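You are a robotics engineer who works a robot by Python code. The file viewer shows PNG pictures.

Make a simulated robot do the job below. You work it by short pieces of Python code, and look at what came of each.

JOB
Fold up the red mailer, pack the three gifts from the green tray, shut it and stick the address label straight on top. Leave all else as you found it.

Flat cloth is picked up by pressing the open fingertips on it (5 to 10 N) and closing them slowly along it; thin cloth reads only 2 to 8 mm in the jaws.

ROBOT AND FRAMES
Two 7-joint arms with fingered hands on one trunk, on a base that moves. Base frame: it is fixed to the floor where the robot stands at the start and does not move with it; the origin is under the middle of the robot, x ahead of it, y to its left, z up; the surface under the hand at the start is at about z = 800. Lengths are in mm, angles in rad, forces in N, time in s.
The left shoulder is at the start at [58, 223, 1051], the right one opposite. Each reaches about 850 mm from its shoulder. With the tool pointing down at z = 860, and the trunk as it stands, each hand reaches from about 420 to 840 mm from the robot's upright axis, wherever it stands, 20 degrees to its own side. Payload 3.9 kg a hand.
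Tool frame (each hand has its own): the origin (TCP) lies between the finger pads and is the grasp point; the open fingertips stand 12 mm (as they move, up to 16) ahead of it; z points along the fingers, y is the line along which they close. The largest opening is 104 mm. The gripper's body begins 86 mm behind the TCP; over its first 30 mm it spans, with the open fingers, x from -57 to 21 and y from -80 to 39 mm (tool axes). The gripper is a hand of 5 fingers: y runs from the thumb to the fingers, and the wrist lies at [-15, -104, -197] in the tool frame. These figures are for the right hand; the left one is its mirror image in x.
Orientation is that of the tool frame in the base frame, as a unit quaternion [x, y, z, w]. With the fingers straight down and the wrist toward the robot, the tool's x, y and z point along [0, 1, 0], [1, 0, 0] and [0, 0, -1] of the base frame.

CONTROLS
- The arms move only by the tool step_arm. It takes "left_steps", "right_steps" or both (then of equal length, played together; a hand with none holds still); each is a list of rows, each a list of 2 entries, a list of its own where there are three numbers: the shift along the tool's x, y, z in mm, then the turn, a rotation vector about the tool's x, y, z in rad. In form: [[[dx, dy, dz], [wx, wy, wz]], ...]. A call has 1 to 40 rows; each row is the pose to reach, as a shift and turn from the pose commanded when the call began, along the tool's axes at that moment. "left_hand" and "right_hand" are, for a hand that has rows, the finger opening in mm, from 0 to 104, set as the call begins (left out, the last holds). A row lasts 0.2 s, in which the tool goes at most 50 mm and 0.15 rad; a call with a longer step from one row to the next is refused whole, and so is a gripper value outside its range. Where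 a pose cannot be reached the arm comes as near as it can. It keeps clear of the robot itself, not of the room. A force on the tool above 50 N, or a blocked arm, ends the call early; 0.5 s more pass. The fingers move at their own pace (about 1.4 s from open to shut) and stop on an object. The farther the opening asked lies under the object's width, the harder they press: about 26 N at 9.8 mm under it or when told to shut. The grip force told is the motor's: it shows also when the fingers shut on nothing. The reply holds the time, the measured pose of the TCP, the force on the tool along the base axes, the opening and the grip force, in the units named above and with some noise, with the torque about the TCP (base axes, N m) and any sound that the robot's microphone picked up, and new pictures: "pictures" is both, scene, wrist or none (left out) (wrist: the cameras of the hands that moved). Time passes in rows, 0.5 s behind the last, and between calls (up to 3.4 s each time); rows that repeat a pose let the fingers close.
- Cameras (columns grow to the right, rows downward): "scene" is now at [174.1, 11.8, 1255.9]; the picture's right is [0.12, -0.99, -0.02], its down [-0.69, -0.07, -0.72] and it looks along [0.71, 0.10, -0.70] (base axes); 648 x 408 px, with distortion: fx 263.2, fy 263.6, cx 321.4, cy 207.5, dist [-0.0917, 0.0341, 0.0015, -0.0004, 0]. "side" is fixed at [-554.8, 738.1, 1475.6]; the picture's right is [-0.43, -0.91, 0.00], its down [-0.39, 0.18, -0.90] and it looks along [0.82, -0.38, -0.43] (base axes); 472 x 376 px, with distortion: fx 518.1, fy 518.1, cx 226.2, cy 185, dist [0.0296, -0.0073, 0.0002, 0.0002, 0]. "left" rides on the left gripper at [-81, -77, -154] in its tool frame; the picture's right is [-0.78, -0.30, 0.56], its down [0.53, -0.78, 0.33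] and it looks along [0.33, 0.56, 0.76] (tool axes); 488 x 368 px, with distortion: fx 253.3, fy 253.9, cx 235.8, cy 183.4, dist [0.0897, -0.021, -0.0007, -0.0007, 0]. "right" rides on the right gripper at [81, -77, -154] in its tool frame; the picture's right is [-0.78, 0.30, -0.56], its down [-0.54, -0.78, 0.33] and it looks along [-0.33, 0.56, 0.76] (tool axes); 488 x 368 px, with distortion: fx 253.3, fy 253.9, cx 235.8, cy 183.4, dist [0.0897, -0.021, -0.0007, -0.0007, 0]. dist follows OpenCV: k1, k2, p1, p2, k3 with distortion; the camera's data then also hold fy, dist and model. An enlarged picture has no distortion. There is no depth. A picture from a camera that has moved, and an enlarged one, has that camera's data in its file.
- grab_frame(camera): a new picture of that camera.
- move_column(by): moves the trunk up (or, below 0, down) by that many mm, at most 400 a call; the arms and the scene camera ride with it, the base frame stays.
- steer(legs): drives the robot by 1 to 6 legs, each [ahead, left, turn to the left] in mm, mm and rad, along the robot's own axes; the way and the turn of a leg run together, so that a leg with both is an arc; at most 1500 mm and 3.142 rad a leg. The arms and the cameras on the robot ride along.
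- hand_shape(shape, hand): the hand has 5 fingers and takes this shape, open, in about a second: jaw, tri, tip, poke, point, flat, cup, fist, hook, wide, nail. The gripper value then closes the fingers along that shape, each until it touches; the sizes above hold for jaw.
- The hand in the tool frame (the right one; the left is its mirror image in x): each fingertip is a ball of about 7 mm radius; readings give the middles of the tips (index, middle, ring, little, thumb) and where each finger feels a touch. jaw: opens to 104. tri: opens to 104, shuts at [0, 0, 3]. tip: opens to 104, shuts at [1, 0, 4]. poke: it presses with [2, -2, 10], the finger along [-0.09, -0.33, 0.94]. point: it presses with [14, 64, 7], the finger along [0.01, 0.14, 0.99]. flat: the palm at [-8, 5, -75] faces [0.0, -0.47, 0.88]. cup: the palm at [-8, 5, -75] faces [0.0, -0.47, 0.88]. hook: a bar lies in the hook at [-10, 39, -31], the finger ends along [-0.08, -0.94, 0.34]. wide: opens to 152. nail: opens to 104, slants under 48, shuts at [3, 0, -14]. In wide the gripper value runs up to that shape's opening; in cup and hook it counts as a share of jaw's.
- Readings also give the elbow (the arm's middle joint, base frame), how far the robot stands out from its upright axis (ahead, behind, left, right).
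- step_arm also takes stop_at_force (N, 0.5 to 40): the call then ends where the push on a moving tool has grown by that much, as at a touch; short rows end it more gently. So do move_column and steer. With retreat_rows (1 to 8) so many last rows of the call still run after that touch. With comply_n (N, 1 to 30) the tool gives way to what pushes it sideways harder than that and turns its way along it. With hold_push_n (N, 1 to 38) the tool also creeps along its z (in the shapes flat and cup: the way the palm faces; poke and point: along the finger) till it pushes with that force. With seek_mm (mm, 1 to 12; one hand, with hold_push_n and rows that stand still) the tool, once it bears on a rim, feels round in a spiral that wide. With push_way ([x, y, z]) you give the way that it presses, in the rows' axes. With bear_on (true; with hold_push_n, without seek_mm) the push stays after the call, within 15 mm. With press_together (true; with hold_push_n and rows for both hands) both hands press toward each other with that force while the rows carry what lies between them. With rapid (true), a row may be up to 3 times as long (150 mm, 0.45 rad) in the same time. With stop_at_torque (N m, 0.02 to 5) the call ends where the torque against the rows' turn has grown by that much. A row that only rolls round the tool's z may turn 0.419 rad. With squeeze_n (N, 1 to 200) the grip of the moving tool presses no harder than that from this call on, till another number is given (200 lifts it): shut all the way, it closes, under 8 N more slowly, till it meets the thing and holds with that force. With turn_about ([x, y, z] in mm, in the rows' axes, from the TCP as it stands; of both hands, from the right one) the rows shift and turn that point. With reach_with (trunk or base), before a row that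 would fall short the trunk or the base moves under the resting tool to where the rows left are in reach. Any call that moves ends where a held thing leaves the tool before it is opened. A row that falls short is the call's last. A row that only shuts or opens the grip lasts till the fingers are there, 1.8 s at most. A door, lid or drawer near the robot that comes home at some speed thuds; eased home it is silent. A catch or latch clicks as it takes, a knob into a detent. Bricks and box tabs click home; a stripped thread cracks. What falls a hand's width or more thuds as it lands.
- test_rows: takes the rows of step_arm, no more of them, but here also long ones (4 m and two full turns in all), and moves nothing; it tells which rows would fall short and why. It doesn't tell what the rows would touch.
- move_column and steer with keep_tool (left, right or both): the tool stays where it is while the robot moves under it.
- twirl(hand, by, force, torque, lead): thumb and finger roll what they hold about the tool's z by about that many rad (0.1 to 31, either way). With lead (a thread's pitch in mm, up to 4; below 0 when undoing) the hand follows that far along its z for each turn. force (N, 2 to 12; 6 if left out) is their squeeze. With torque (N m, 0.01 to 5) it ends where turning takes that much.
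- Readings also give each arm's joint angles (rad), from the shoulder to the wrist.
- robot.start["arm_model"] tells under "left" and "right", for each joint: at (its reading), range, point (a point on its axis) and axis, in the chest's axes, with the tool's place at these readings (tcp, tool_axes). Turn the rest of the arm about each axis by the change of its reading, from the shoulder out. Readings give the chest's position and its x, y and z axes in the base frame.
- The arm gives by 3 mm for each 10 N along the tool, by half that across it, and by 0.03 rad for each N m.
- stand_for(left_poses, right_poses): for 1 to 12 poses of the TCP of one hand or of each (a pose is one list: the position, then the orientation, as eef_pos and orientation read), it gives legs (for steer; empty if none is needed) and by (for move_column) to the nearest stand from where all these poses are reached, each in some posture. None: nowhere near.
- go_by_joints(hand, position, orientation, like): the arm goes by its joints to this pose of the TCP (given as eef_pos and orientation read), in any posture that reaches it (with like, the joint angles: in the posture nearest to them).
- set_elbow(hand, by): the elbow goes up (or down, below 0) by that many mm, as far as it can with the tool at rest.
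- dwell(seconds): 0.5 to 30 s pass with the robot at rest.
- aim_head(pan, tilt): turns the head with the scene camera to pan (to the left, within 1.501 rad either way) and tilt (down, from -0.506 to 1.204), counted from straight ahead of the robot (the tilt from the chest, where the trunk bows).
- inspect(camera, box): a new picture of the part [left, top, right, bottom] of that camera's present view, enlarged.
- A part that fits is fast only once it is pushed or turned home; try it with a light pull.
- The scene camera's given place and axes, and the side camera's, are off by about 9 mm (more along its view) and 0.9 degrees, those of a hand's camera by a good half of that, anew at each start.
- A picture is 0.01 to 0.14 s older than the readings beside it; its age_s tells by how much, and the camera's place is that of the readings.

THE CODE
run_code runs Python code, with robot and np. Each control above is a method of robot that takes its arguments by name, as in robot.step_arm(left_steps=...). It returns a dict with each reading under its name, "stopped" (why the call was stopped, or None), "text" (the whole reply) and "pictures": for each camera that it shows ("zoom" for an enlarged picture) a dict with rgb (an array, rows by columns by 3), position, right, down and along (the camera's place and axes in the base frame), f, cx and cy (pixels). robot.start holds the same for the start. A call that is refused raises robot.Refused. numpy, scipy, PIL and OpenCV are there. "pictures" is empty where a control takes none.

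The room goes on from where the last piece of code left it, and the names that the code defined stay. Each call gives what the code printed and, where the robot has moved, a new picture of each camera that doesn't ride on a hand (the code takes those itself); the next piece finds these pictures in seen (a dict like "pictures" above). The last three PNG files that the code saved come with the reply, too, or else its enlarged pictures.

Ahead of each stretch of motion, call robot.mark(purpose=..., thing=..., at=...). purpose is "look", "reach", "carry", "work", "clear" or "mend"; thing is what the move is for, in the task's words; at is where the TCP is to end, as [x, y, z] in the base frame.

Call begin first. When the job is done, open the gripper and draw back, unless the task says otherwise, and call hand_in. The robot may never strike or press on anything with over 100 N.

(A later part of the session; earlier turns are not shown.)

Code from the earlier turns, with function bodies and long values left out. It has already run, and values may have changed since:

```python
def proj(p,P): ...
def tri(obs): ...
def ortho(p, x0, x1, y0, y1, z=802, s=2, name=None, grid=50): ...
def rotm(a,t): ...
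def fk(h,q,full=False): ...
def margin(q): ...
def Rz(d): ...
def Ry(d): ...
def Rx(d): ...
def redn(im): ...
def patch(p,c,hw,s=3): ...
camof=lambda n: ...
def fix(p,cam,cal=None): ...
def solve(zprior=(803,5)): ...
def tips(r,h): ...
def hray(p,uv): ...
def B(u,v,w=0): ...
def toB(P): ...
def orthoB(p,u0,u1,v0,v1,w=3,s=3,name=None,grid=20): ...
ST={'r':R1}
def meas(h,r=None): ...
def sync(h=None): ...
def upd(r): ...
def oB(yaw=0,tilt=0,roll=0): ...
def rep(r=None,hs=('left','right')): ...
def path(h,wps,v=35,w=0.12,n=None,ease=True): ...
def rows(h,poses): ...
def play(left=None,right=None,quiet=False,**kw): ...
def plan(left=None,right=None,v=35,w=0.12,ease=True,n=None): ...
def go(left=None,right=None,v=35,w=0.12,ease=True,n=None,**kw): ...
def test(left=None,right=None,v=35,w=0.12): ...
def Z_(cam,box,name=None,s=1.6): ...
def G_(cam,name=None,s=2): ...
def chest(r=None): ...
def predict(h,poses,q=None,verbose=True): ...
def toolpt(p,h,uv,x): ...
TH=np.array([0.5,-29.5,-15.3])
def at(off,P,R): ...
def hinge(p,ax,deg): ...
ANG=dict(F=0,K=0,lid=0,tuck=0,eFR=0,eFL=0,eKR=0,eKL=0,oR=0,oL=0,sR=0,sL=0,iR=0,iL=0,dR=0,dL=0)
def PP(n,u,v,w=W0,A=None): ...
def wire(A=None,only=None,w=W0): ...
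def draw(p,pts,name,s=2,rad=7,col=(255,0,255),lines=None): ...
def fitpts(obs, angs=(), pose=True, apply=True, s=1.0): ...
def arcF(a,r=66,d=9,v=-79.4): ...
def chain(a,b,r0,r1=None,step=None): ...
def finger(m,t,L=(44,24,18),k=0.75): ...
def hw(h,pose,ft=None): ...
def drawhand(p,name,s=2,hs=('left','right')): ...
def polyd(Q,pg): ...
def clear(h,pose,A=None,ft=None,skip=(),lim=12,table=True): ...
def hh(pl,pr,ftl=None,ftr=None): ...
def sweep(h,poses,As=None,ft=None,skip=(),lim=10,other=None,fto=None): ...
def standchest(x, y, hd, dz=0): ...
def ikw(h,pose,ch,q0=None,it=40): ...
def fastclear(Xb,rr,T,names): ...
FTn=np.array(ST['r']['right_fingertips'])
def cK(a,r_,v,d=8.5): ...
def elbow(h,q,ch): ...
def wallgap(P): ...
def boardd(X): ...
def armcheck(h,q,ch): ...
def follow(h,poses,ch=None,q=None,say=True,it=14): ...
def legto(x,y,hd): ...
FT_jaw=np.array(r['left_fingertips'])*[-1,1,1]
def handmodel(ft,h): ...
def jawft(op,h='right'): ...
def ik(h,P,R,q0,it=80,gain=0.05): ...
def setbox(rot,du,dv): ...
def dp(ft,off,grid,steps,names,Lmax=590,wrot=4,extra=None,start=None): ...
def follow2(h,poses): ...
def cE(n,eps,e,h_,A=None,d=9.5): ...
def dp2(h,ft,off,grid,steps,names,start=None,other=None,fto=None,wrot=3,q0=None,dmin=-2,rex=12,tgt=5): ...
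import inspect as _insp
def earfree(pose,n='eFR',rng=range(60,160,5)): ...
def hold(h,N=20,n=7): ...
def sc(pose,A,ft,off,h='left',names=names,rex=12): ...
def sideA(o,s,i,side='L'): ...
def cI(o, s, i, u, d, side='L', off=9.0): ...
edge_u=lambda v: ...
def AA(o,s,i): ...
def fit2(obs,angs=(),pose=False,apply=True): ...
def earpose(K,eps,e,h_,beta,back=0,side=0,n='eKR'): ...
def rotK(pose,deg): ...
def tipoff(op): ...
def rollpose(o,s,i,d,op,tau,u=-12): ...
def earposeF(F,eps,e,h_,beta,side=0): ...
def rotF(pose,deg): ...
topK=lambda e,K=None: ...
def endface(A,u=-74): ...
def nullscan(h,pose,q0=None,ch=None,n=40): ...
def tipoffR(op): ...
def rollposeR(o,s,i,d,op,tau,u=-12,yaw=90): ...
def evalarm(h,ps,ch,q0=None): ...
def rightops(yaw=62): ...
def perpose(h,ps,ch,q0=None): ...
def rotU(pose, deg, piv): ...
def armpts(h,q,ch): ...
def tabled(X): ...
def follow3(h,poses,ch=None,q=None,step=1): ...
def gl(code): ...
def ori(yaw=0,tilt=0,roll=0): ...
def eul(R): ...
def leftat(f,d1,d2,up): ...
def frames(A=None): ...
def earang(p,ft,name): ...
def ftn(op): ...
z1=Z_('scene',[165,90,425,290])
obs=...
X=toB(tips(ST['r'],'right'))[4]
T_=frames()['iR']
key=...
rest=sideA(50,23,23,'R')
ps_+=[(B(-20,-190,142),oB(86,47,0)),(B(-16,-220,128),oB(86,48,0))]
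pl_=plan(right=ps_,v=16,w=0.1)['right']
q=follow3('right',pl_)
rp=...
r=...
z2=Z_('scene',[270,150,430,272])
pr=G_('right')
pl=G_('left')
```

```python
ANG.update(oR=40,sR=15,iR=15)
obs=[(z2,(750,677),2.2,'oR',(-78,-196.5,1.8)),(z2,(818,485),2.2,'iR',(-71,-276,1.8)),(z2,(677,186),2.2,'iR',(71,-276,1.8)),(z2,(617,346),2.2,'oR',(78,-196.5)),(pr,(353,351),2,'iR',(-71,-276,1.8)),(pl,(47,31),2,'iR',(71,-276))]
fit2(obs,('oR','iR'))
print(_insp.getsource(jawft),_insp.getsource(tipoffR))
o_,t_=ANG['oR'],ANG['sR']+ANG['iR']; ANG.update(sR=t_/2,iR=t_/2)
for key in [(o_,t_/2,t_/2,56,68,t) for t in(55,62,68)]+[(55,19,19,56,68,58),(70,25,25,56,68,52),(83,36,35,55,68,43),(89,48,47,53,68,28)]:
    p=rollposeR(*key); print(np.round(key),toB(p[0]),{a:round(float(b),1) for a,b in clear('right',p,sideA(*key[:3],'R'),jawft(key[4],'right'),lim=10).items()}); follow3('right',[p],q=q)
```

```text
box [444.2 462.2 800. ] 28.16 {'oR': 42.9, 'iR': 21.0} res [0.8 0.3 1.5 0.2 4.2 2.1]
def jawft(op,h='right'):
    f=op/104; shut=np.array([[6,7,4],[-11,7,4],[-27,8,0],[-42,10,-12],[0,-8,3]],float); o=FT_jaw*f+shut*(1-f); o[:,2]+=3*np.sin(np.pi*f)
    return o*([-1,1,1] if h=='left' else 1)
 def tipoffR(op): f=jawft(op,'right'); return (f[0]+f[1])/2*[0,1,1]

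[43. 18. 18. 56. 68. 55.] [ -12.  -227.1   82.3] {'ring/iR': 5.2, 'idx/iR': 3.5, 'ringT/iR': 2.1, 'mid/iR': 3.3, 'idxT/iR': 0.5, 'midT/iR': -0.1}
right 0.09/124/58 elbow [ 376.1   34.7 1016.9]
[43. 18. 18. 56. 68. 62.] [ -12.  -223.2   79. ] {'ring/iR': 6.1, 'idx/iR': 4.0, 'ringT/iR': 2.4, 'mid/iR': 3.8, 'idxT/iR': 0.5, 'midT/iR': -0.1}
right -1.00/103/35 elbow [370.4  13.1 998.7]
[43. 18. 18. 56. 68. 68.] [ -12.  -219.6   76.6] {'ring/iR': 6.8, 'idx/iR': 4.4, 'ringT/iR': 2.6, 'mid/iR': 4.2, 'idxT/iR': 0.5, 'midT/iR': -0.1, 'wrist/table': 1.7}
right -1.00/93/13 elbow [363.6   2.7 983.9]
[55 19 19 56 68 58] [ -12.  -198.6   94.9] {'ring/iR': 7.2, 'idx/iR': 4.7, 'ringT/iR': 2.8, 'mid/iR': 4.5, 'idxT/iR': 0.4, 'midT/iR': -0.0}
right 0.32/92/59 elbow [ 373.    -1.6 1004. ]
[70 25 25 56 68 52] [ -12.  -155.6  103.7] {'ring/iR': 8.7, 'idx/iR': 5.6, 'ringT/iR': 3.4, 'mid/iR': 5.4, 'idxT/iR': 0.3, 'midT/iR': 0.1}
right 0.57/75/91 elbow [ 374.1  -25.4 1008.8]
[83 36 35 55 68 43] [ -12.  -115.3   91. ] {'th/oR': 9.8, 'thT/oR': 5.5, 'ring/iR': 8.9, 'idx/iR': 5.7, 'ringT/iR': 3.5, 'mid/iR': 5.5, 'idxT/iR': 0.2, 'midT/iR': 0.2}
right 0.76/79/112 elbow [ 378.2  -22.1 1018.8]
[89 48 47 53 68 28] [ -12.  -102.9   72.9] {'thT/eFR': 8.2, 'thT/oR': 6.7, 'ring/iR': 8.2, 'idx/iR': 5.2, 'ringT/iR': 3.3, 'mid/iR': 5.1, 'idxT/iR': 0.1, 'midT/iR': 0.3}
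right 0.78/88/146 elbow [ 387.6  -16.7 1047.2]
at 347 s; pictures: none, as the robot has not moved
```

```python
keys_=[(43,18,18,52,68,47),(55,19,19,52,68,49),(70,25,25,53,68,48),(83,36,35,54,68,42),(89,48,47,53,68,28)]
rp=[rollposeR(*x,yaw=yw) for x,yw in zip(keys_,(86,87,89,90,90))]
for p,key in zip(rp,keys_): print(key,toB(p[0]),{a:round(float(b),1) for a,b in clear('right',p,sideA(*key[:3],'R'),jawft(key[4],'right'),lim=6).items()})
wa=[(B(-15,-243,116),oB(86,47,0)),(B(-13,-243,90),oB(86,47,0))]
p1=plan(right=wa+rp,v=14,w=0.08)['right']; print(len(p1)); follow3('right',p1,step=2); sweep('right',p1[1:6],ft=jawft(72,'right'),lim=12); print(hh(meas('left'),rp[-1],None,jawft(68,'right')))
t=robot.test_rows(right_steps=rows('right',p1))['text']; print(t[:200])
if t.startswith('every'):
    robot.mark(purpose='work',thing='right inner panel of the red mailer',at=p1[-1][0].tolist())
    r=play(right=p1,right_hand=68,squeeze_n=200); rep(r,['left'])
    ANG.update(sideA(89,48,47,'R'))
    z2=Z_('scene',[250,150,410,272]); draw(z2,[],'a.png',2.2,lines=wire(ANG,['oR','sR','iR','F']))
    pr=G_('right'); draw(pr,[],'b.png',2,lines=wire(ANG,['oR','sR','iR']))
    pl=G_('left'); draw(pl,[],'c.png',2,lines=wire(ANG,['oR','sR','iR','eFR','eKR']))
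```

```text
(43, 18, 18, 52, 68, 47) [ -14.2 -229.9   82.7] {'ring/iR': 6.0, 'idx/iR': 2.3, 'ringT/iR': 3.5, 'mid/iR': 3.3, 'idxT/iR': 0.1, 'midT/iR': 0.6}
(55, 19, 19, 52, 68, 49) [ -13.6 -203.3   95.5] {'idx/iR': 3.7, 'ringT/iR': 3.9, 'mid/iR': 4.5, 'idxT/iR': 0.1, 'midT/iR': 0.5}
(70, 25, 25, 53, 68, 48) [ -12.6 -159.   103.2] {'idx/iR': 5.4, 'ringT/iR': 3.7, 'mid/iR': 5.5, 'idxT/iR': 0.3, 'midT/iR': 0.2}
(83, 36, 35, 54, 68, 42) [ -12.  -116.6   91.1] {'idx/iR': 5.7, 'ringT/iR': 3.6, 'mid/iR': 5.6, 'idxT/iR': 0.2, 'midT/iR': 0.2}
(89, 48, 47, 53, 68, 28) [ -12.  -102.9   72.9] {'idx/iR': 5.2, 'ringT/iR': 3.3, 'mid/iR': 5.1, 'idxT/iR': 0.1, 'midT/iR': 0.3}
20
right 0.55/52/129 0.51/53/120 0.47/57/98 0.52/59/88 0.56/61/95 0.62/65/103 0.68/70/110 0.75/77/115 0.79/81/127 0.79/85/140 elbow [ 387.6  -16.7 1047. ]
right {'idxT/iR': (3.8, 4), 'midT/iR': (4.3, 4), 'idx/iR': (6.3, 4), 'ringT/iR': (7.3, 4), 'mid/iR': (7.3, 4), 'ring/iR': (10.0, 4)} hands 
(102, 'mid', 'midT')
every row is in reach
right fingertips at the last pose, as now bent (base frame): [[451.0, 408.0, 898.0], [466.0, 418.0, 897.0], [480.0, 425.0, 900.0], [500.0, 421.0, 915.0], [506.0, 319.0, 843.0]]
right tcpB [ -12.4 -103.1   74.5] F [ 0.9 -1.1  1.1] w 67.8 g 0.1 elbB [-277.  -400.5  244.7] marg 0.80
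  > left_touch: [[-9.4, 54.8, 9.9], [6.9, 51.6, 10.0], -, -, [-8.8, -24.3, -64.1]]
  > right_touch: [-, [-8.7, 41.3, 12.8], -, -, -]
  > right joints allow a turn about the tool's z of: [1.396, -0.873]
left tcpB [-9.1 98.  12. ] F [-0.4  1.8 19.6] w 84.3 g 0.1 elbB [-218.3  408.5  228.3] marg 0.80
  > left_touch: [[-9.4, 54.8, 9.9], [6.9, 51.6, 10.0], -, -, [-8.8, -24.3, -64.1]]
  > right_touch: [-, [-8.7, 41.3, 12.8], -, -, -]
  > right joints allow a turn about the tool's z of: [1.396, -0.873]
at 351 s; pictures: scene, side, a.png, b.png, c.png
```

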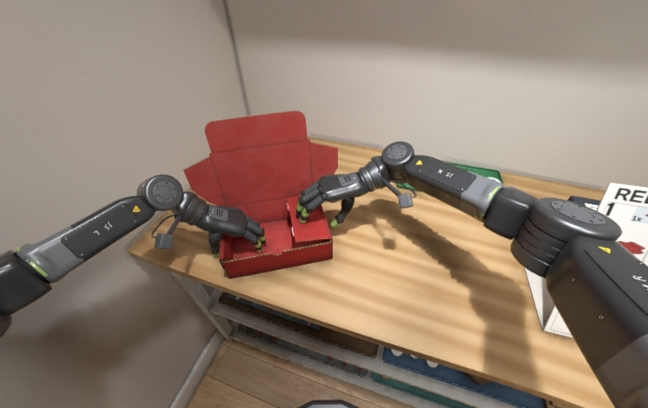

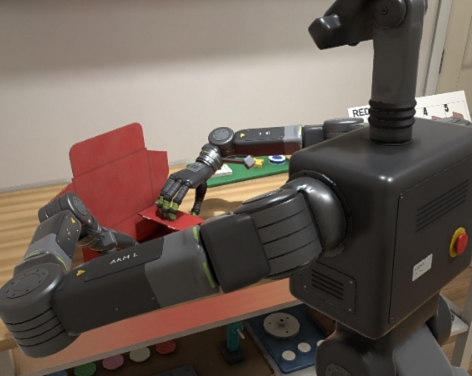

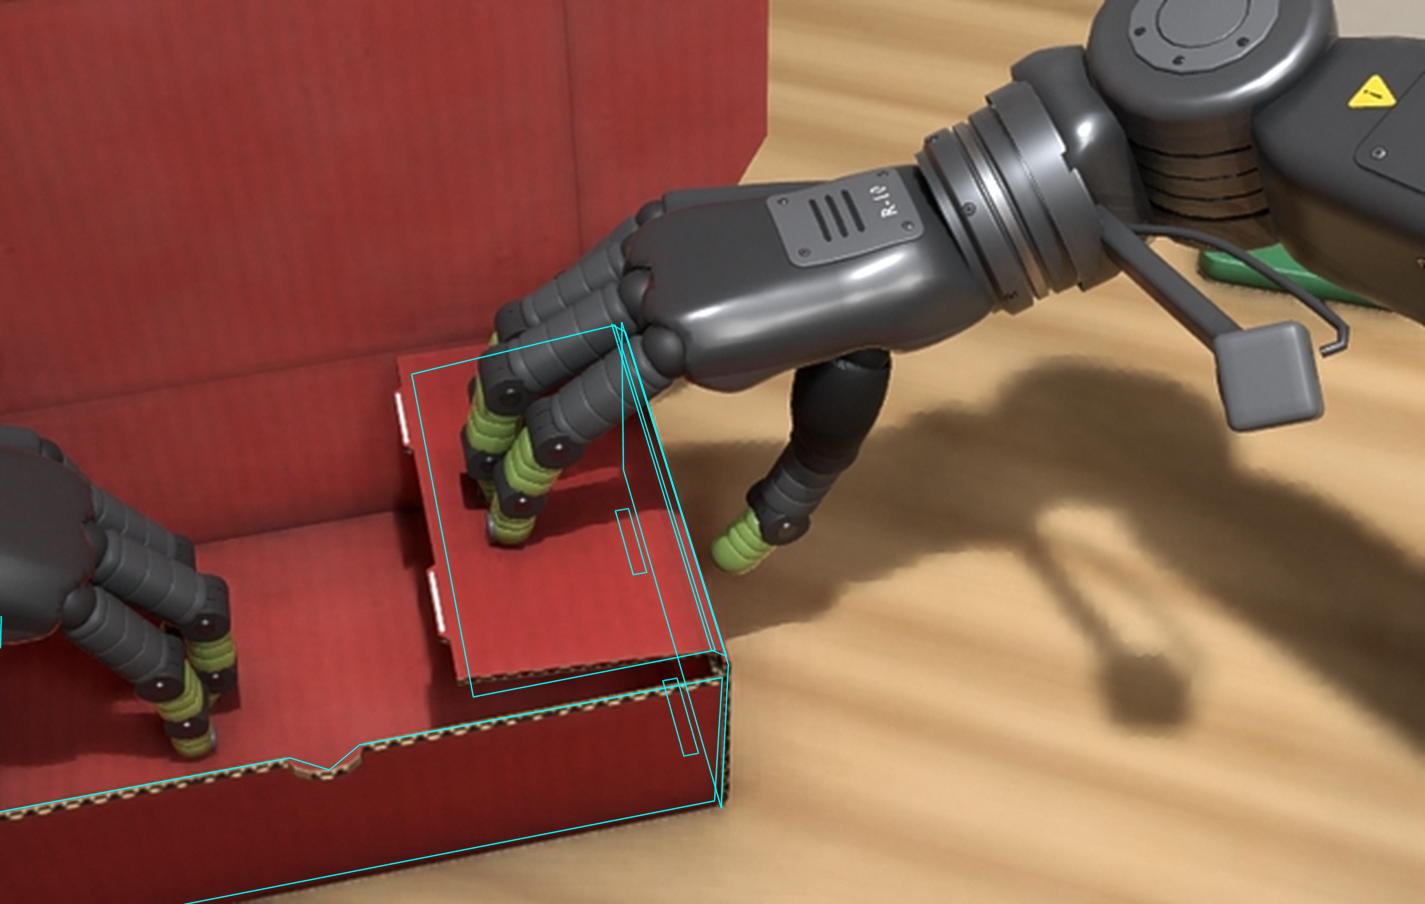

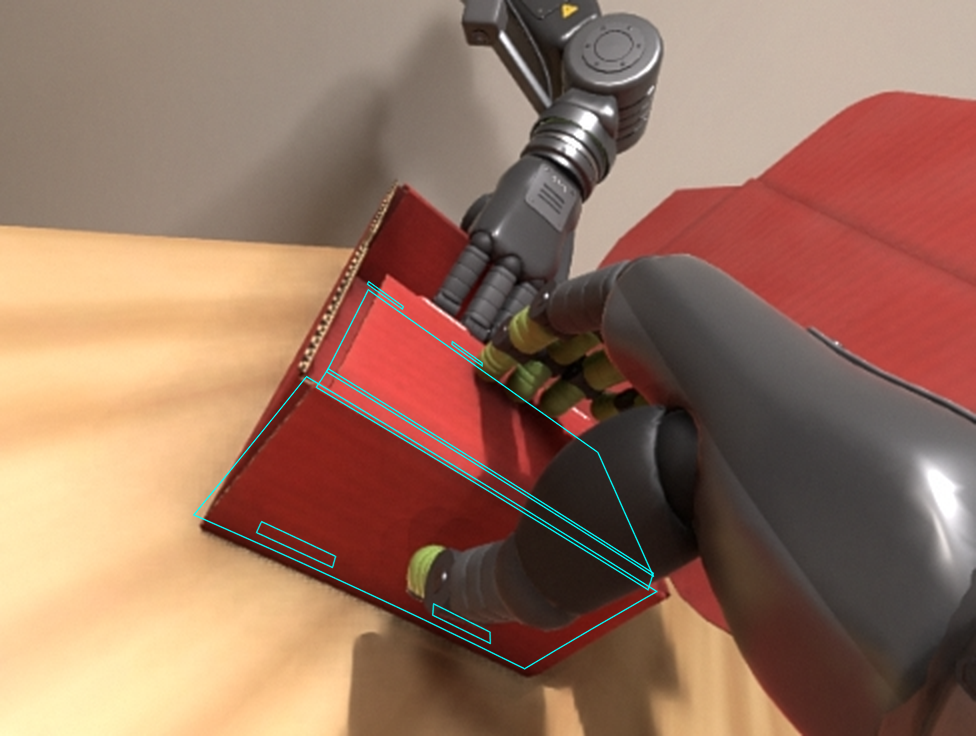

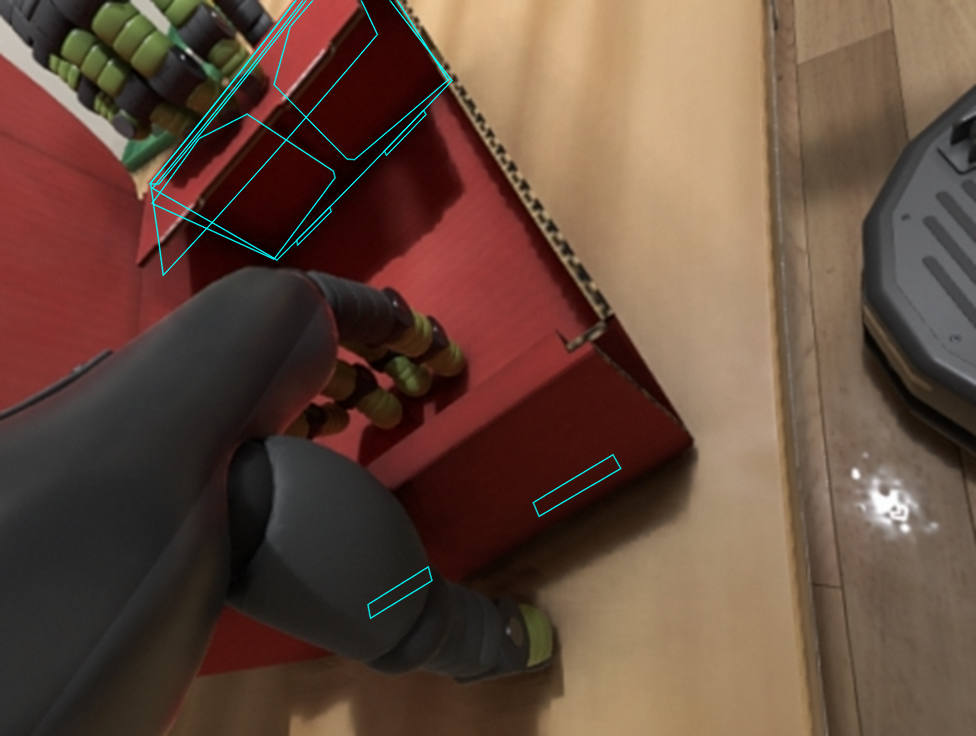

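```python
print(toB(tips(ST['r'],'right')))
obs=[(z2,(458,682),2.2,'iR',(-71,-276,1.8)),(z2,(397,356),2.2,'iR',(71,-276,0.3)),(z2,(728,662),2.2,'oR',(-78,-196.5,1.8)),(pl,(138,263),2,'iR',(71,-276,1.8))]
fit2(obs,('oR','iR'))
for key in[(89,48,47,53,68,28),(89,54,53,52,60,21),(89,60,58,52,52,15),(89,68,66,53,41,10),(90,76,76,54,29,6),(90,78,90,55,19,4),(90,75,105,56,9.5,3)]:
    p=rollposeR(*key); ft=jawft(key[4],'right'); print(key,toB(p[0]),toB(ft@p[1].T+p[0])[[1,4]].round().tolist(),{a:round(float(b),1) for a,b in clear('right',p,sideA(*key[:3],'R'),ft,lim=5).items()})
```

```text
[[ -17.1  -64.7   90.9]
 [  -1.1  -65.5   90.3]
 [  14.6  -65.7   93. ]
 [  30.8  -71.   106.6]
 [ -12.3 -138.7   52.1]]
box [444.2 462.2 800. ] 28.16 {'oR': 90.7, 'iR': 39.2} res [1.3 1.8 1.1 2.3]
(89, 48, 47, 53, 68, 28) [ -12.  -102.9   72.9] [[-1.0, -64.0, 87.0], [-12.0, -138.0, 49.0]] {'ringT/iR': 3.3, 'idxT/iR': 0.1, 'midT/iR': 0.3}
(89, 54, 53, 52, 60, 21) [ -12.  -101.4   68. ] [[-1.0, -64.0, 75.0], [-12.0, -135.0, 50.0]] {'thT/oR': 4.0, 'ringT/iR': 3.3, 'idx/iR': 5.0, 'idxT/iR': 0.1, 'midT/iR': 0.3}
(89, 60, 58, 52, 52, 15) [-12.  -99.8  62.6] [[-1.0, -66.0, 65.0], [-12.0, -131.0, 49.0]] {'th/eFR': 4.6, 'thT/eFR': 1.8, 'th/oR': 3.1, 'thT/oR': 0.3, 'ringT/iR': 3.3, 'idx/iR': 5.0, 'idxT/iR': 0.1, 'midT/iR': 0.3}
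(89, 68, 66, 53, 41, 10) [-12.  -99.7  51.7] [[-1.0, -71.0, 50.0], [-12.0, -127.0, 42.0]] {'th/eFR': -0.1, 'thT/eFR': -2.7, 'th/oR': -1.4, 'thT/oR': -4.0, 'idx/iR': 4.7, 'ringT/iR': 3.0, 'mid/iR': 4.6, 'idxT/iR': 0.1, 'midT/iR': 0.3}
(90, 76, 76, 54, 29, 6) [ -12.  -103.6   39. ] [[-1.0, -82.0, 35.0], [-12.0, -125.0, 32.0]] {'th/eFR': -1.5, 'thT/eFR': -4.0, 'th/oR': -2.1, 'thT/oR': -4.7, 'idx/iR': 4.1, 'ringT/iR': 2.4, 'mid/iR': 4.0, 'idxT/iR': 0.1, 'midT/iR': 0.3}
(90, 78, 90, 55, 19, 4) [ -12.  -111.5   31. ] [[-1.0, -95.0, 27.0], [-12.0, -129.0, 25.0]] {'th/eFR': 1.8, 'thT/eFR': -0.8, 'th/oR': 1.1, 'thT/oR': -1.4, 'ring/iR': 5.0, 'idx/iR': 3.3, 'litT/iR': 4.7, 'ringT/iR': 1.6, 'mid/iR': 3.1, 'idxT/iR': 0.1, 'midT/iR': 0.3}
(90, 75, 105, 56, 9.5, 3) [ -12.  -118.    27.1] [[-1.0, -106.0, 23.0], [-12.0, -130.0, 23.0]] {'th/eFR': 3.8, 'thT/eFR': 1.2, 'th/oR': 3.2, 'thT/oR': 0.5, 'lit/iR': 2.5, 'ring/iR': 3.8, 'idx/iR': 2.7, 'litT/iR': 1.9, 'ringT/iR': 0.9, 'mid/iR': 2.3, 'idxT/iR': 0.2, 'midT/iR': 0.2}
at 351 s; pictures: none, as the robot has not moved
```

```python
robot.mark(purpose='work',thing='right inner panel of the red mailer (tabs into slots)',at=B(-12,-117,24).tolist())
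r=go(right=[(B(-12,-101.5,66),oB(90,20,0)),(B(-12,-101,58),oB(90,13,0))],n=4,right_hand=48)
print(toB(tips(r,'right'))[[0,1,4]])
if not r['stopped']:
    rw=[(B(-12,-105,42),oB(90,8,0)),(B(-12,-112,32),oB(90,5,0)),(B(-12,-116,26),oB(90,3,0)),(B(-12,-117,23),oB(90,2,0))]
    r=play(right=rw+[rw[-1]]*3,right_hand=0,squeeze_n=26); rep(r,['left']); print(toB(tips(r,'right')))
ANG.update(sideA(90,90,90,'R'))
z2=Z_('scene',[250,150,410,272]); draw(z2,[],'a.png',2.2)
pr=G_('right'); draw(pr,[],'b.png',2)
z4=Z_('left',[60,0,260,150]); draw(z4,[],'c.png',2.5,lines=wire(ANG,['iR']))
```

```text
right tcpB [ -13.  -100.1   62.1] F [0.  0.  2.5] w 48.4 g 0.1 elbB [-263.  -390.5  279.6] marg 0.76
  > left_touch: [[-10.1, 55.3, 10.3], [6.8, 52.1, 10.4], -, -, [-8.2, -25.4, -63.9]]
  > right_touch: [[6.8, 28.3, 7.8], [-12.9, 32.4, 11.9], -, -, [1.1, -24.0, 3.7]]
  > right joints allow a turn about the tool's z of: [1.047, -0.873]
[[ -19.3  -69.4   65. ]
 [  -1.9  -66.2   65.9]
 [ -13.9 -128.4   53. ]]
right tcpB [ -14.  -112.1   29.2] F [ 0.2  0.7 -0.7] w 31.9 g 9.4 elbB [-253.6 -379.4  287.9] marg 0.72
  > left_touch: [[-10.6, 54.6, 10.4], [7.4, 51.9, 10.3], -, -, [-8.5, -25.2, -64.0]]
  > right_touch: [[6.4, 19.0, 4.9], -, -, -, [0.3, -8.8, 1.8]]
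  > right joints allow a turn about the tool's z of: [0.698, -0.873]
  > stopped in row 4 (right hand): the held thing left the tool; the commanded pose is now the measured one
left tcpB [-9.  98.2 11.9] F [-0.9  0.6 20. ] w 84.4 g 0.6 elbB [-218.3  408.5  228.3] marg 0.80
  > left_touch: [[-10.6, 54.6, 10.4], [7.4, 51.9, 10.3], -, -, [-8.5, -25.2, -64.0]]
  > right_touch: [[6.4, 19.0, 4.9], -, -, -, [0.3, -8.8, 1.8]]
  > right joints allow a turn about the tool's z of: [0.698, -0.873]
  > stopped in row 4 (right hand): the held thing left the tool; the commanded pose is now the measured one
[[ -20.9  -87.7   27.2]
 [  -3.5  -86.5   26.5]
 [  14.4  -88.1   31.4]
 [  28.3  -89.4   44. ]
 [ -13.9 -129.    25.8]]
at 354 s; pictures: scene, side, a.png, b.png, c.png
```

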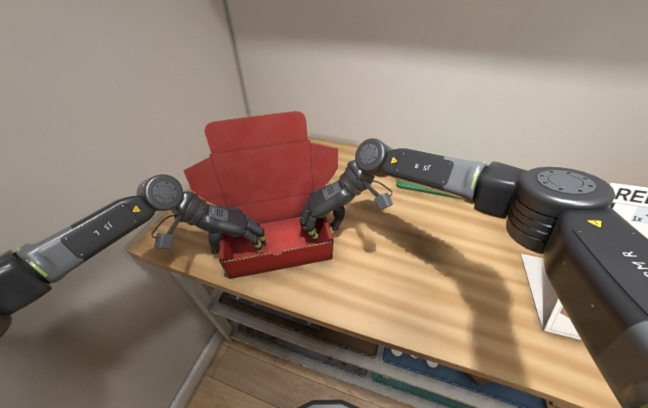

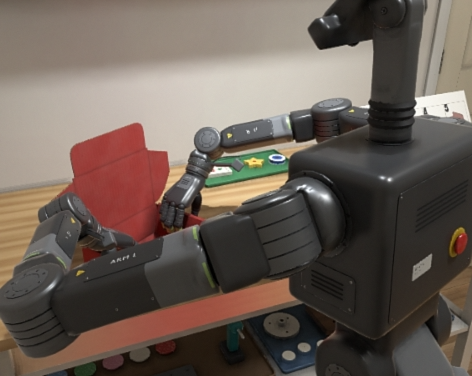

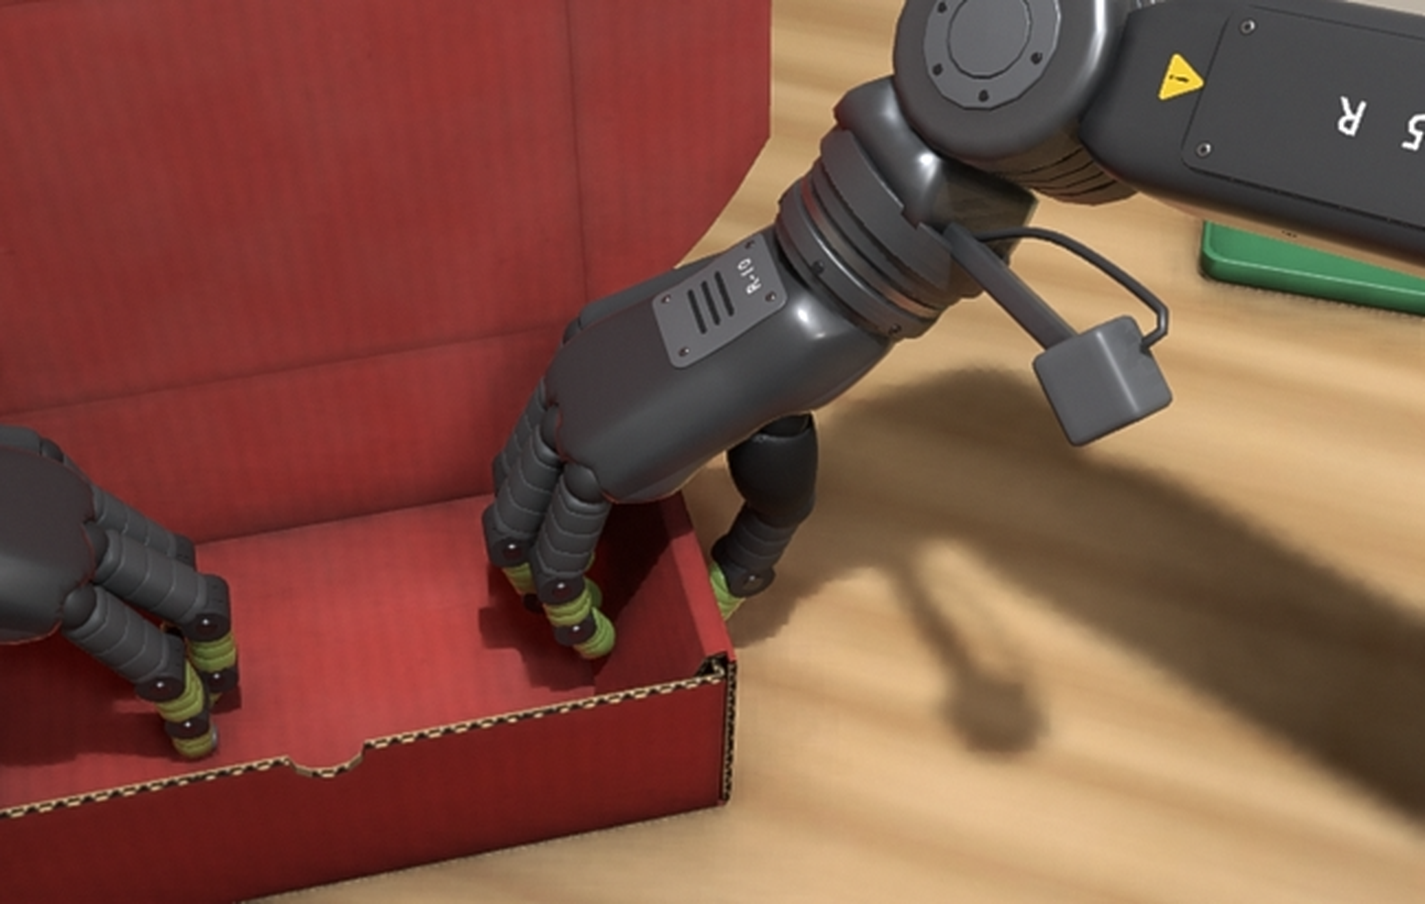

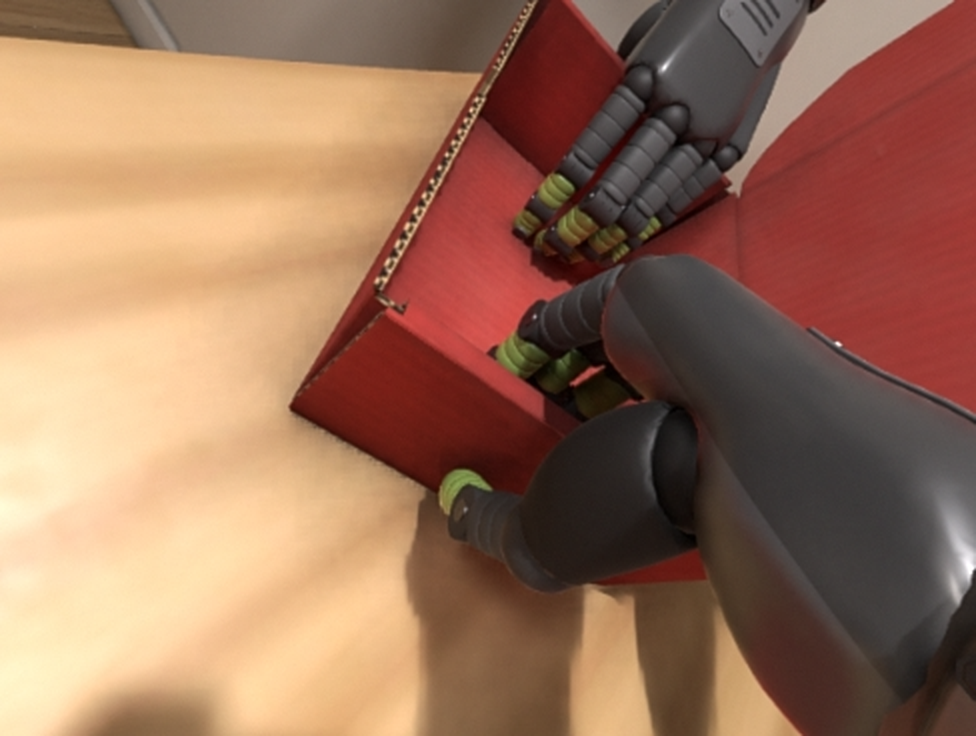

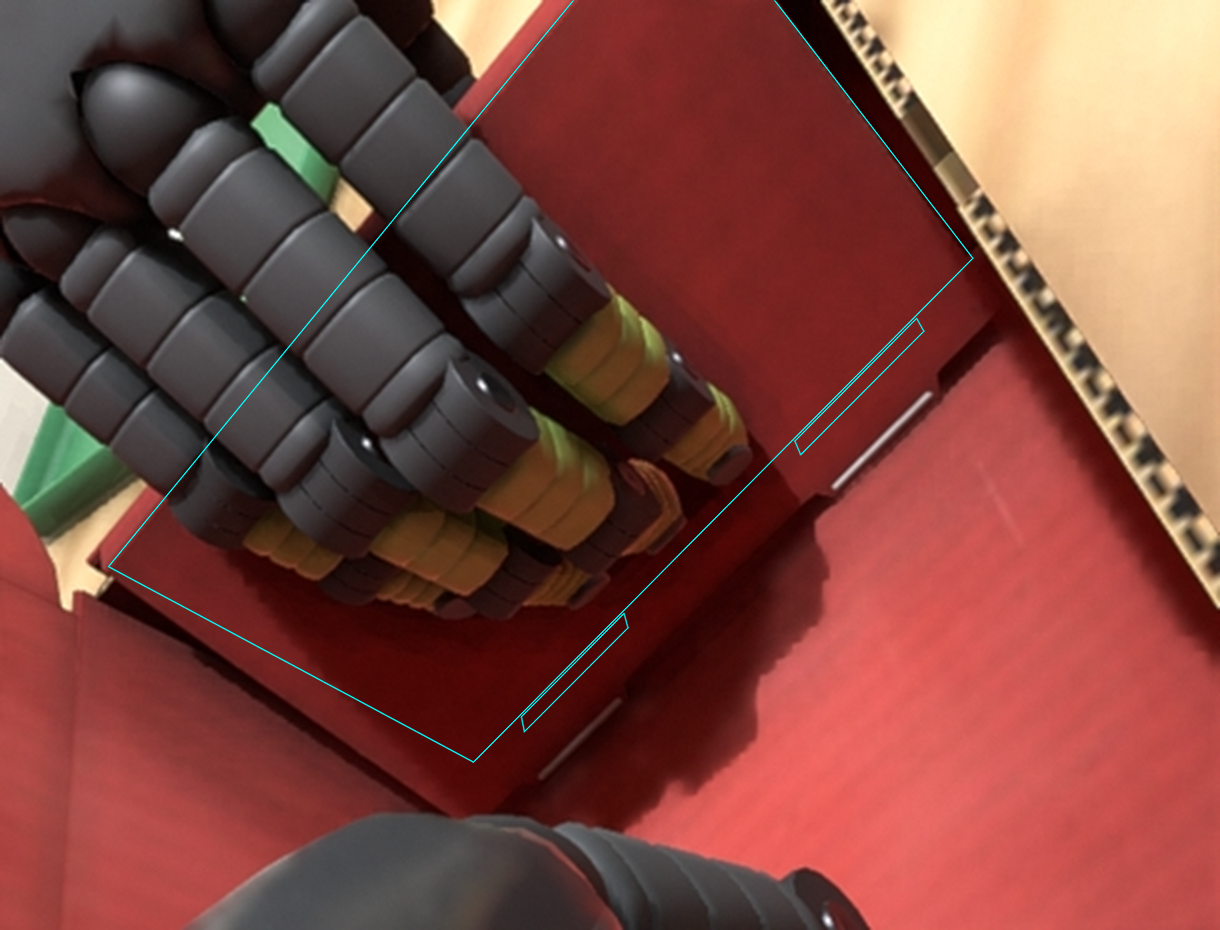

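```python
rw=[(B(-14,-114.5,27),oB(90,4,0)),(B(-14,-117,24.5),oB(90,3,0)),(B(-14,-119,22.5),oB(90,2,0))]
r=play(right=rw+[rw[-1]]*4,right_hand=0,squeeze_n=30); rep(r,['left']); print(toB(tips(r,'right')))
z2=Z_('scene',[250,150,410,272]); draw(z2,[],'a.png',2.2)
z4=Z_('left',[60,0,260,150]); draw(z4,[],'c.png',2.5,lines=wire(ANG,['iR']))
```

```text
right tcpB [ -13.8 -115.5   29.7] F [0.8 3.9 9. ] w 24.2 g 26.2 elbB [-253.2 -378.1  289.4] marg 0.72
  > left_touch: [[-10.0, 54.8, 10.6], [7.2, 51.9, 10.2], -, -, [-9.4, -26.0, -64.2]]
  > right_touch: [[6.9, 16.0, 3.7], [-11.2, 16.4, 4.1], [-26.9, 15.0, 1.2], [-42.4, 12.9, -12.3], [1.2, -5.4, -0.1]]
  > right joints allow a turn about the tool's z of: [0.698, -0.698]
left tcpB [-9.2 98.3 11.8] F [ 0.3  1.6 20.7] w 84.6 g 0.5 elbB [-215.5  406.4  228.4] marg 0.80
  > left_touch: [[-10.0, 54.8, 10.6], [7.2, 51.9, 10.2], -, -, [-9.4, -26.0, -64.2]]
  > right_touch: [[6.9, 16.0, 3.7], [-11.2, 16.4, 4.1], [-26.9, 15.0, 1.2], [-42.4, 12.9, -12.3], [1.2, -5.4, -0.1]]
  > right joints allow a turn about the tool's z of: [0.698, -0.698]
[[ -21.9  -95.2   26. ]
 [  -2.4  -94.6   27.2]
 [  12.9  -95.1   31. ]
 [  29.7  -98.2   43.8]
 [ -14.6 -125.9   28.8]]
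at 357 s; pictures: scene, side, a.png, c.png
```

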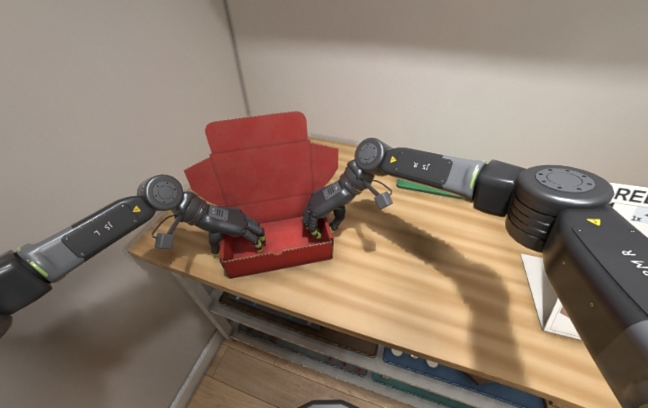

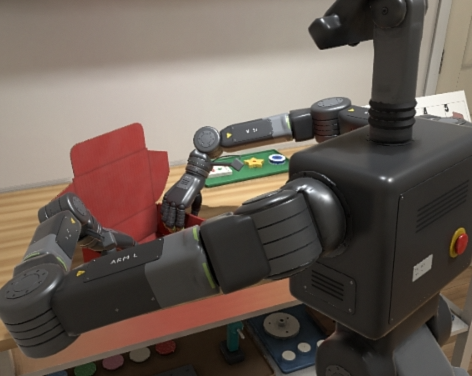

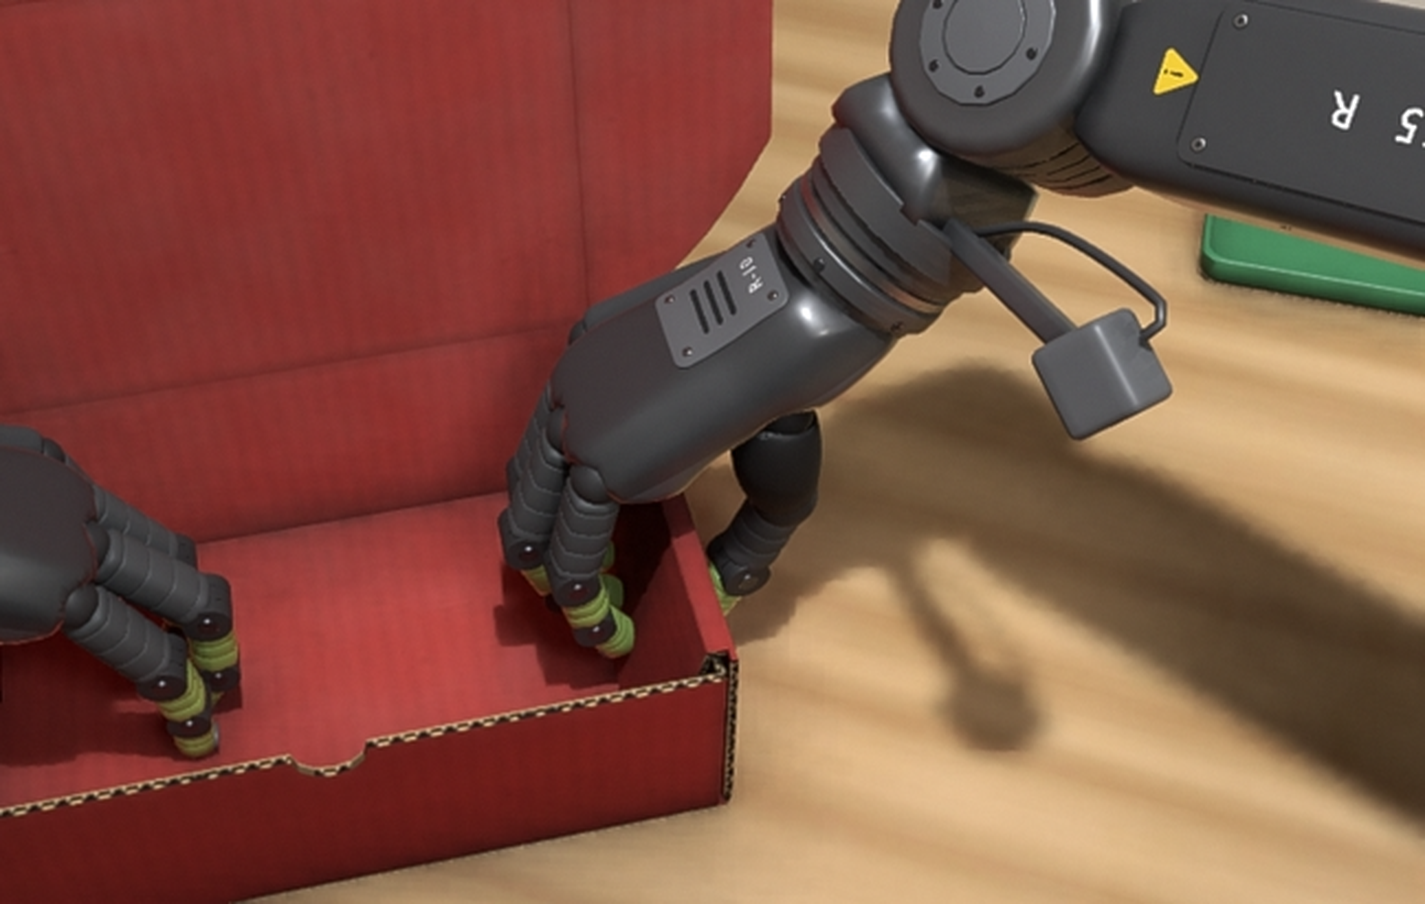

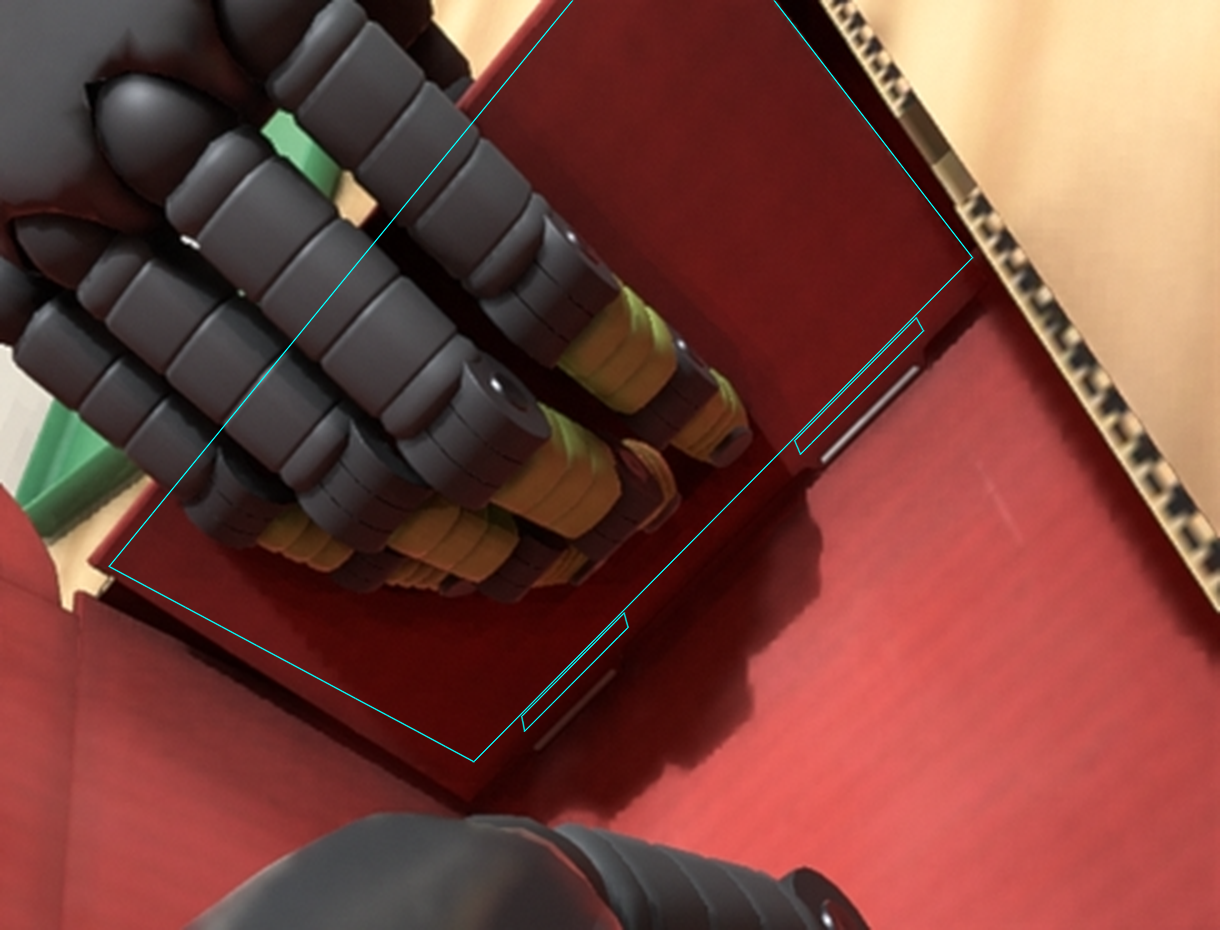

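```python
z2=Z_('scene',[305,220,350,265]); draw(z2,[],'a.png',2.2,lines=wire(ANG,['oR','sR','iR','F']))
z3=Z_('right',[130,120,260,230]); draw(z3,[],'b.png',2.5)
z5=Z_('left',[165,20,235,90]); draw(z5,[],'c.png',2.5)
print(z2['rgb'].shape,z3['rgb'].shape)
```

```text
(411, 648, 3) (372, 488, 3)
at 357 s; pictures: a.png, b.png, c.png
```

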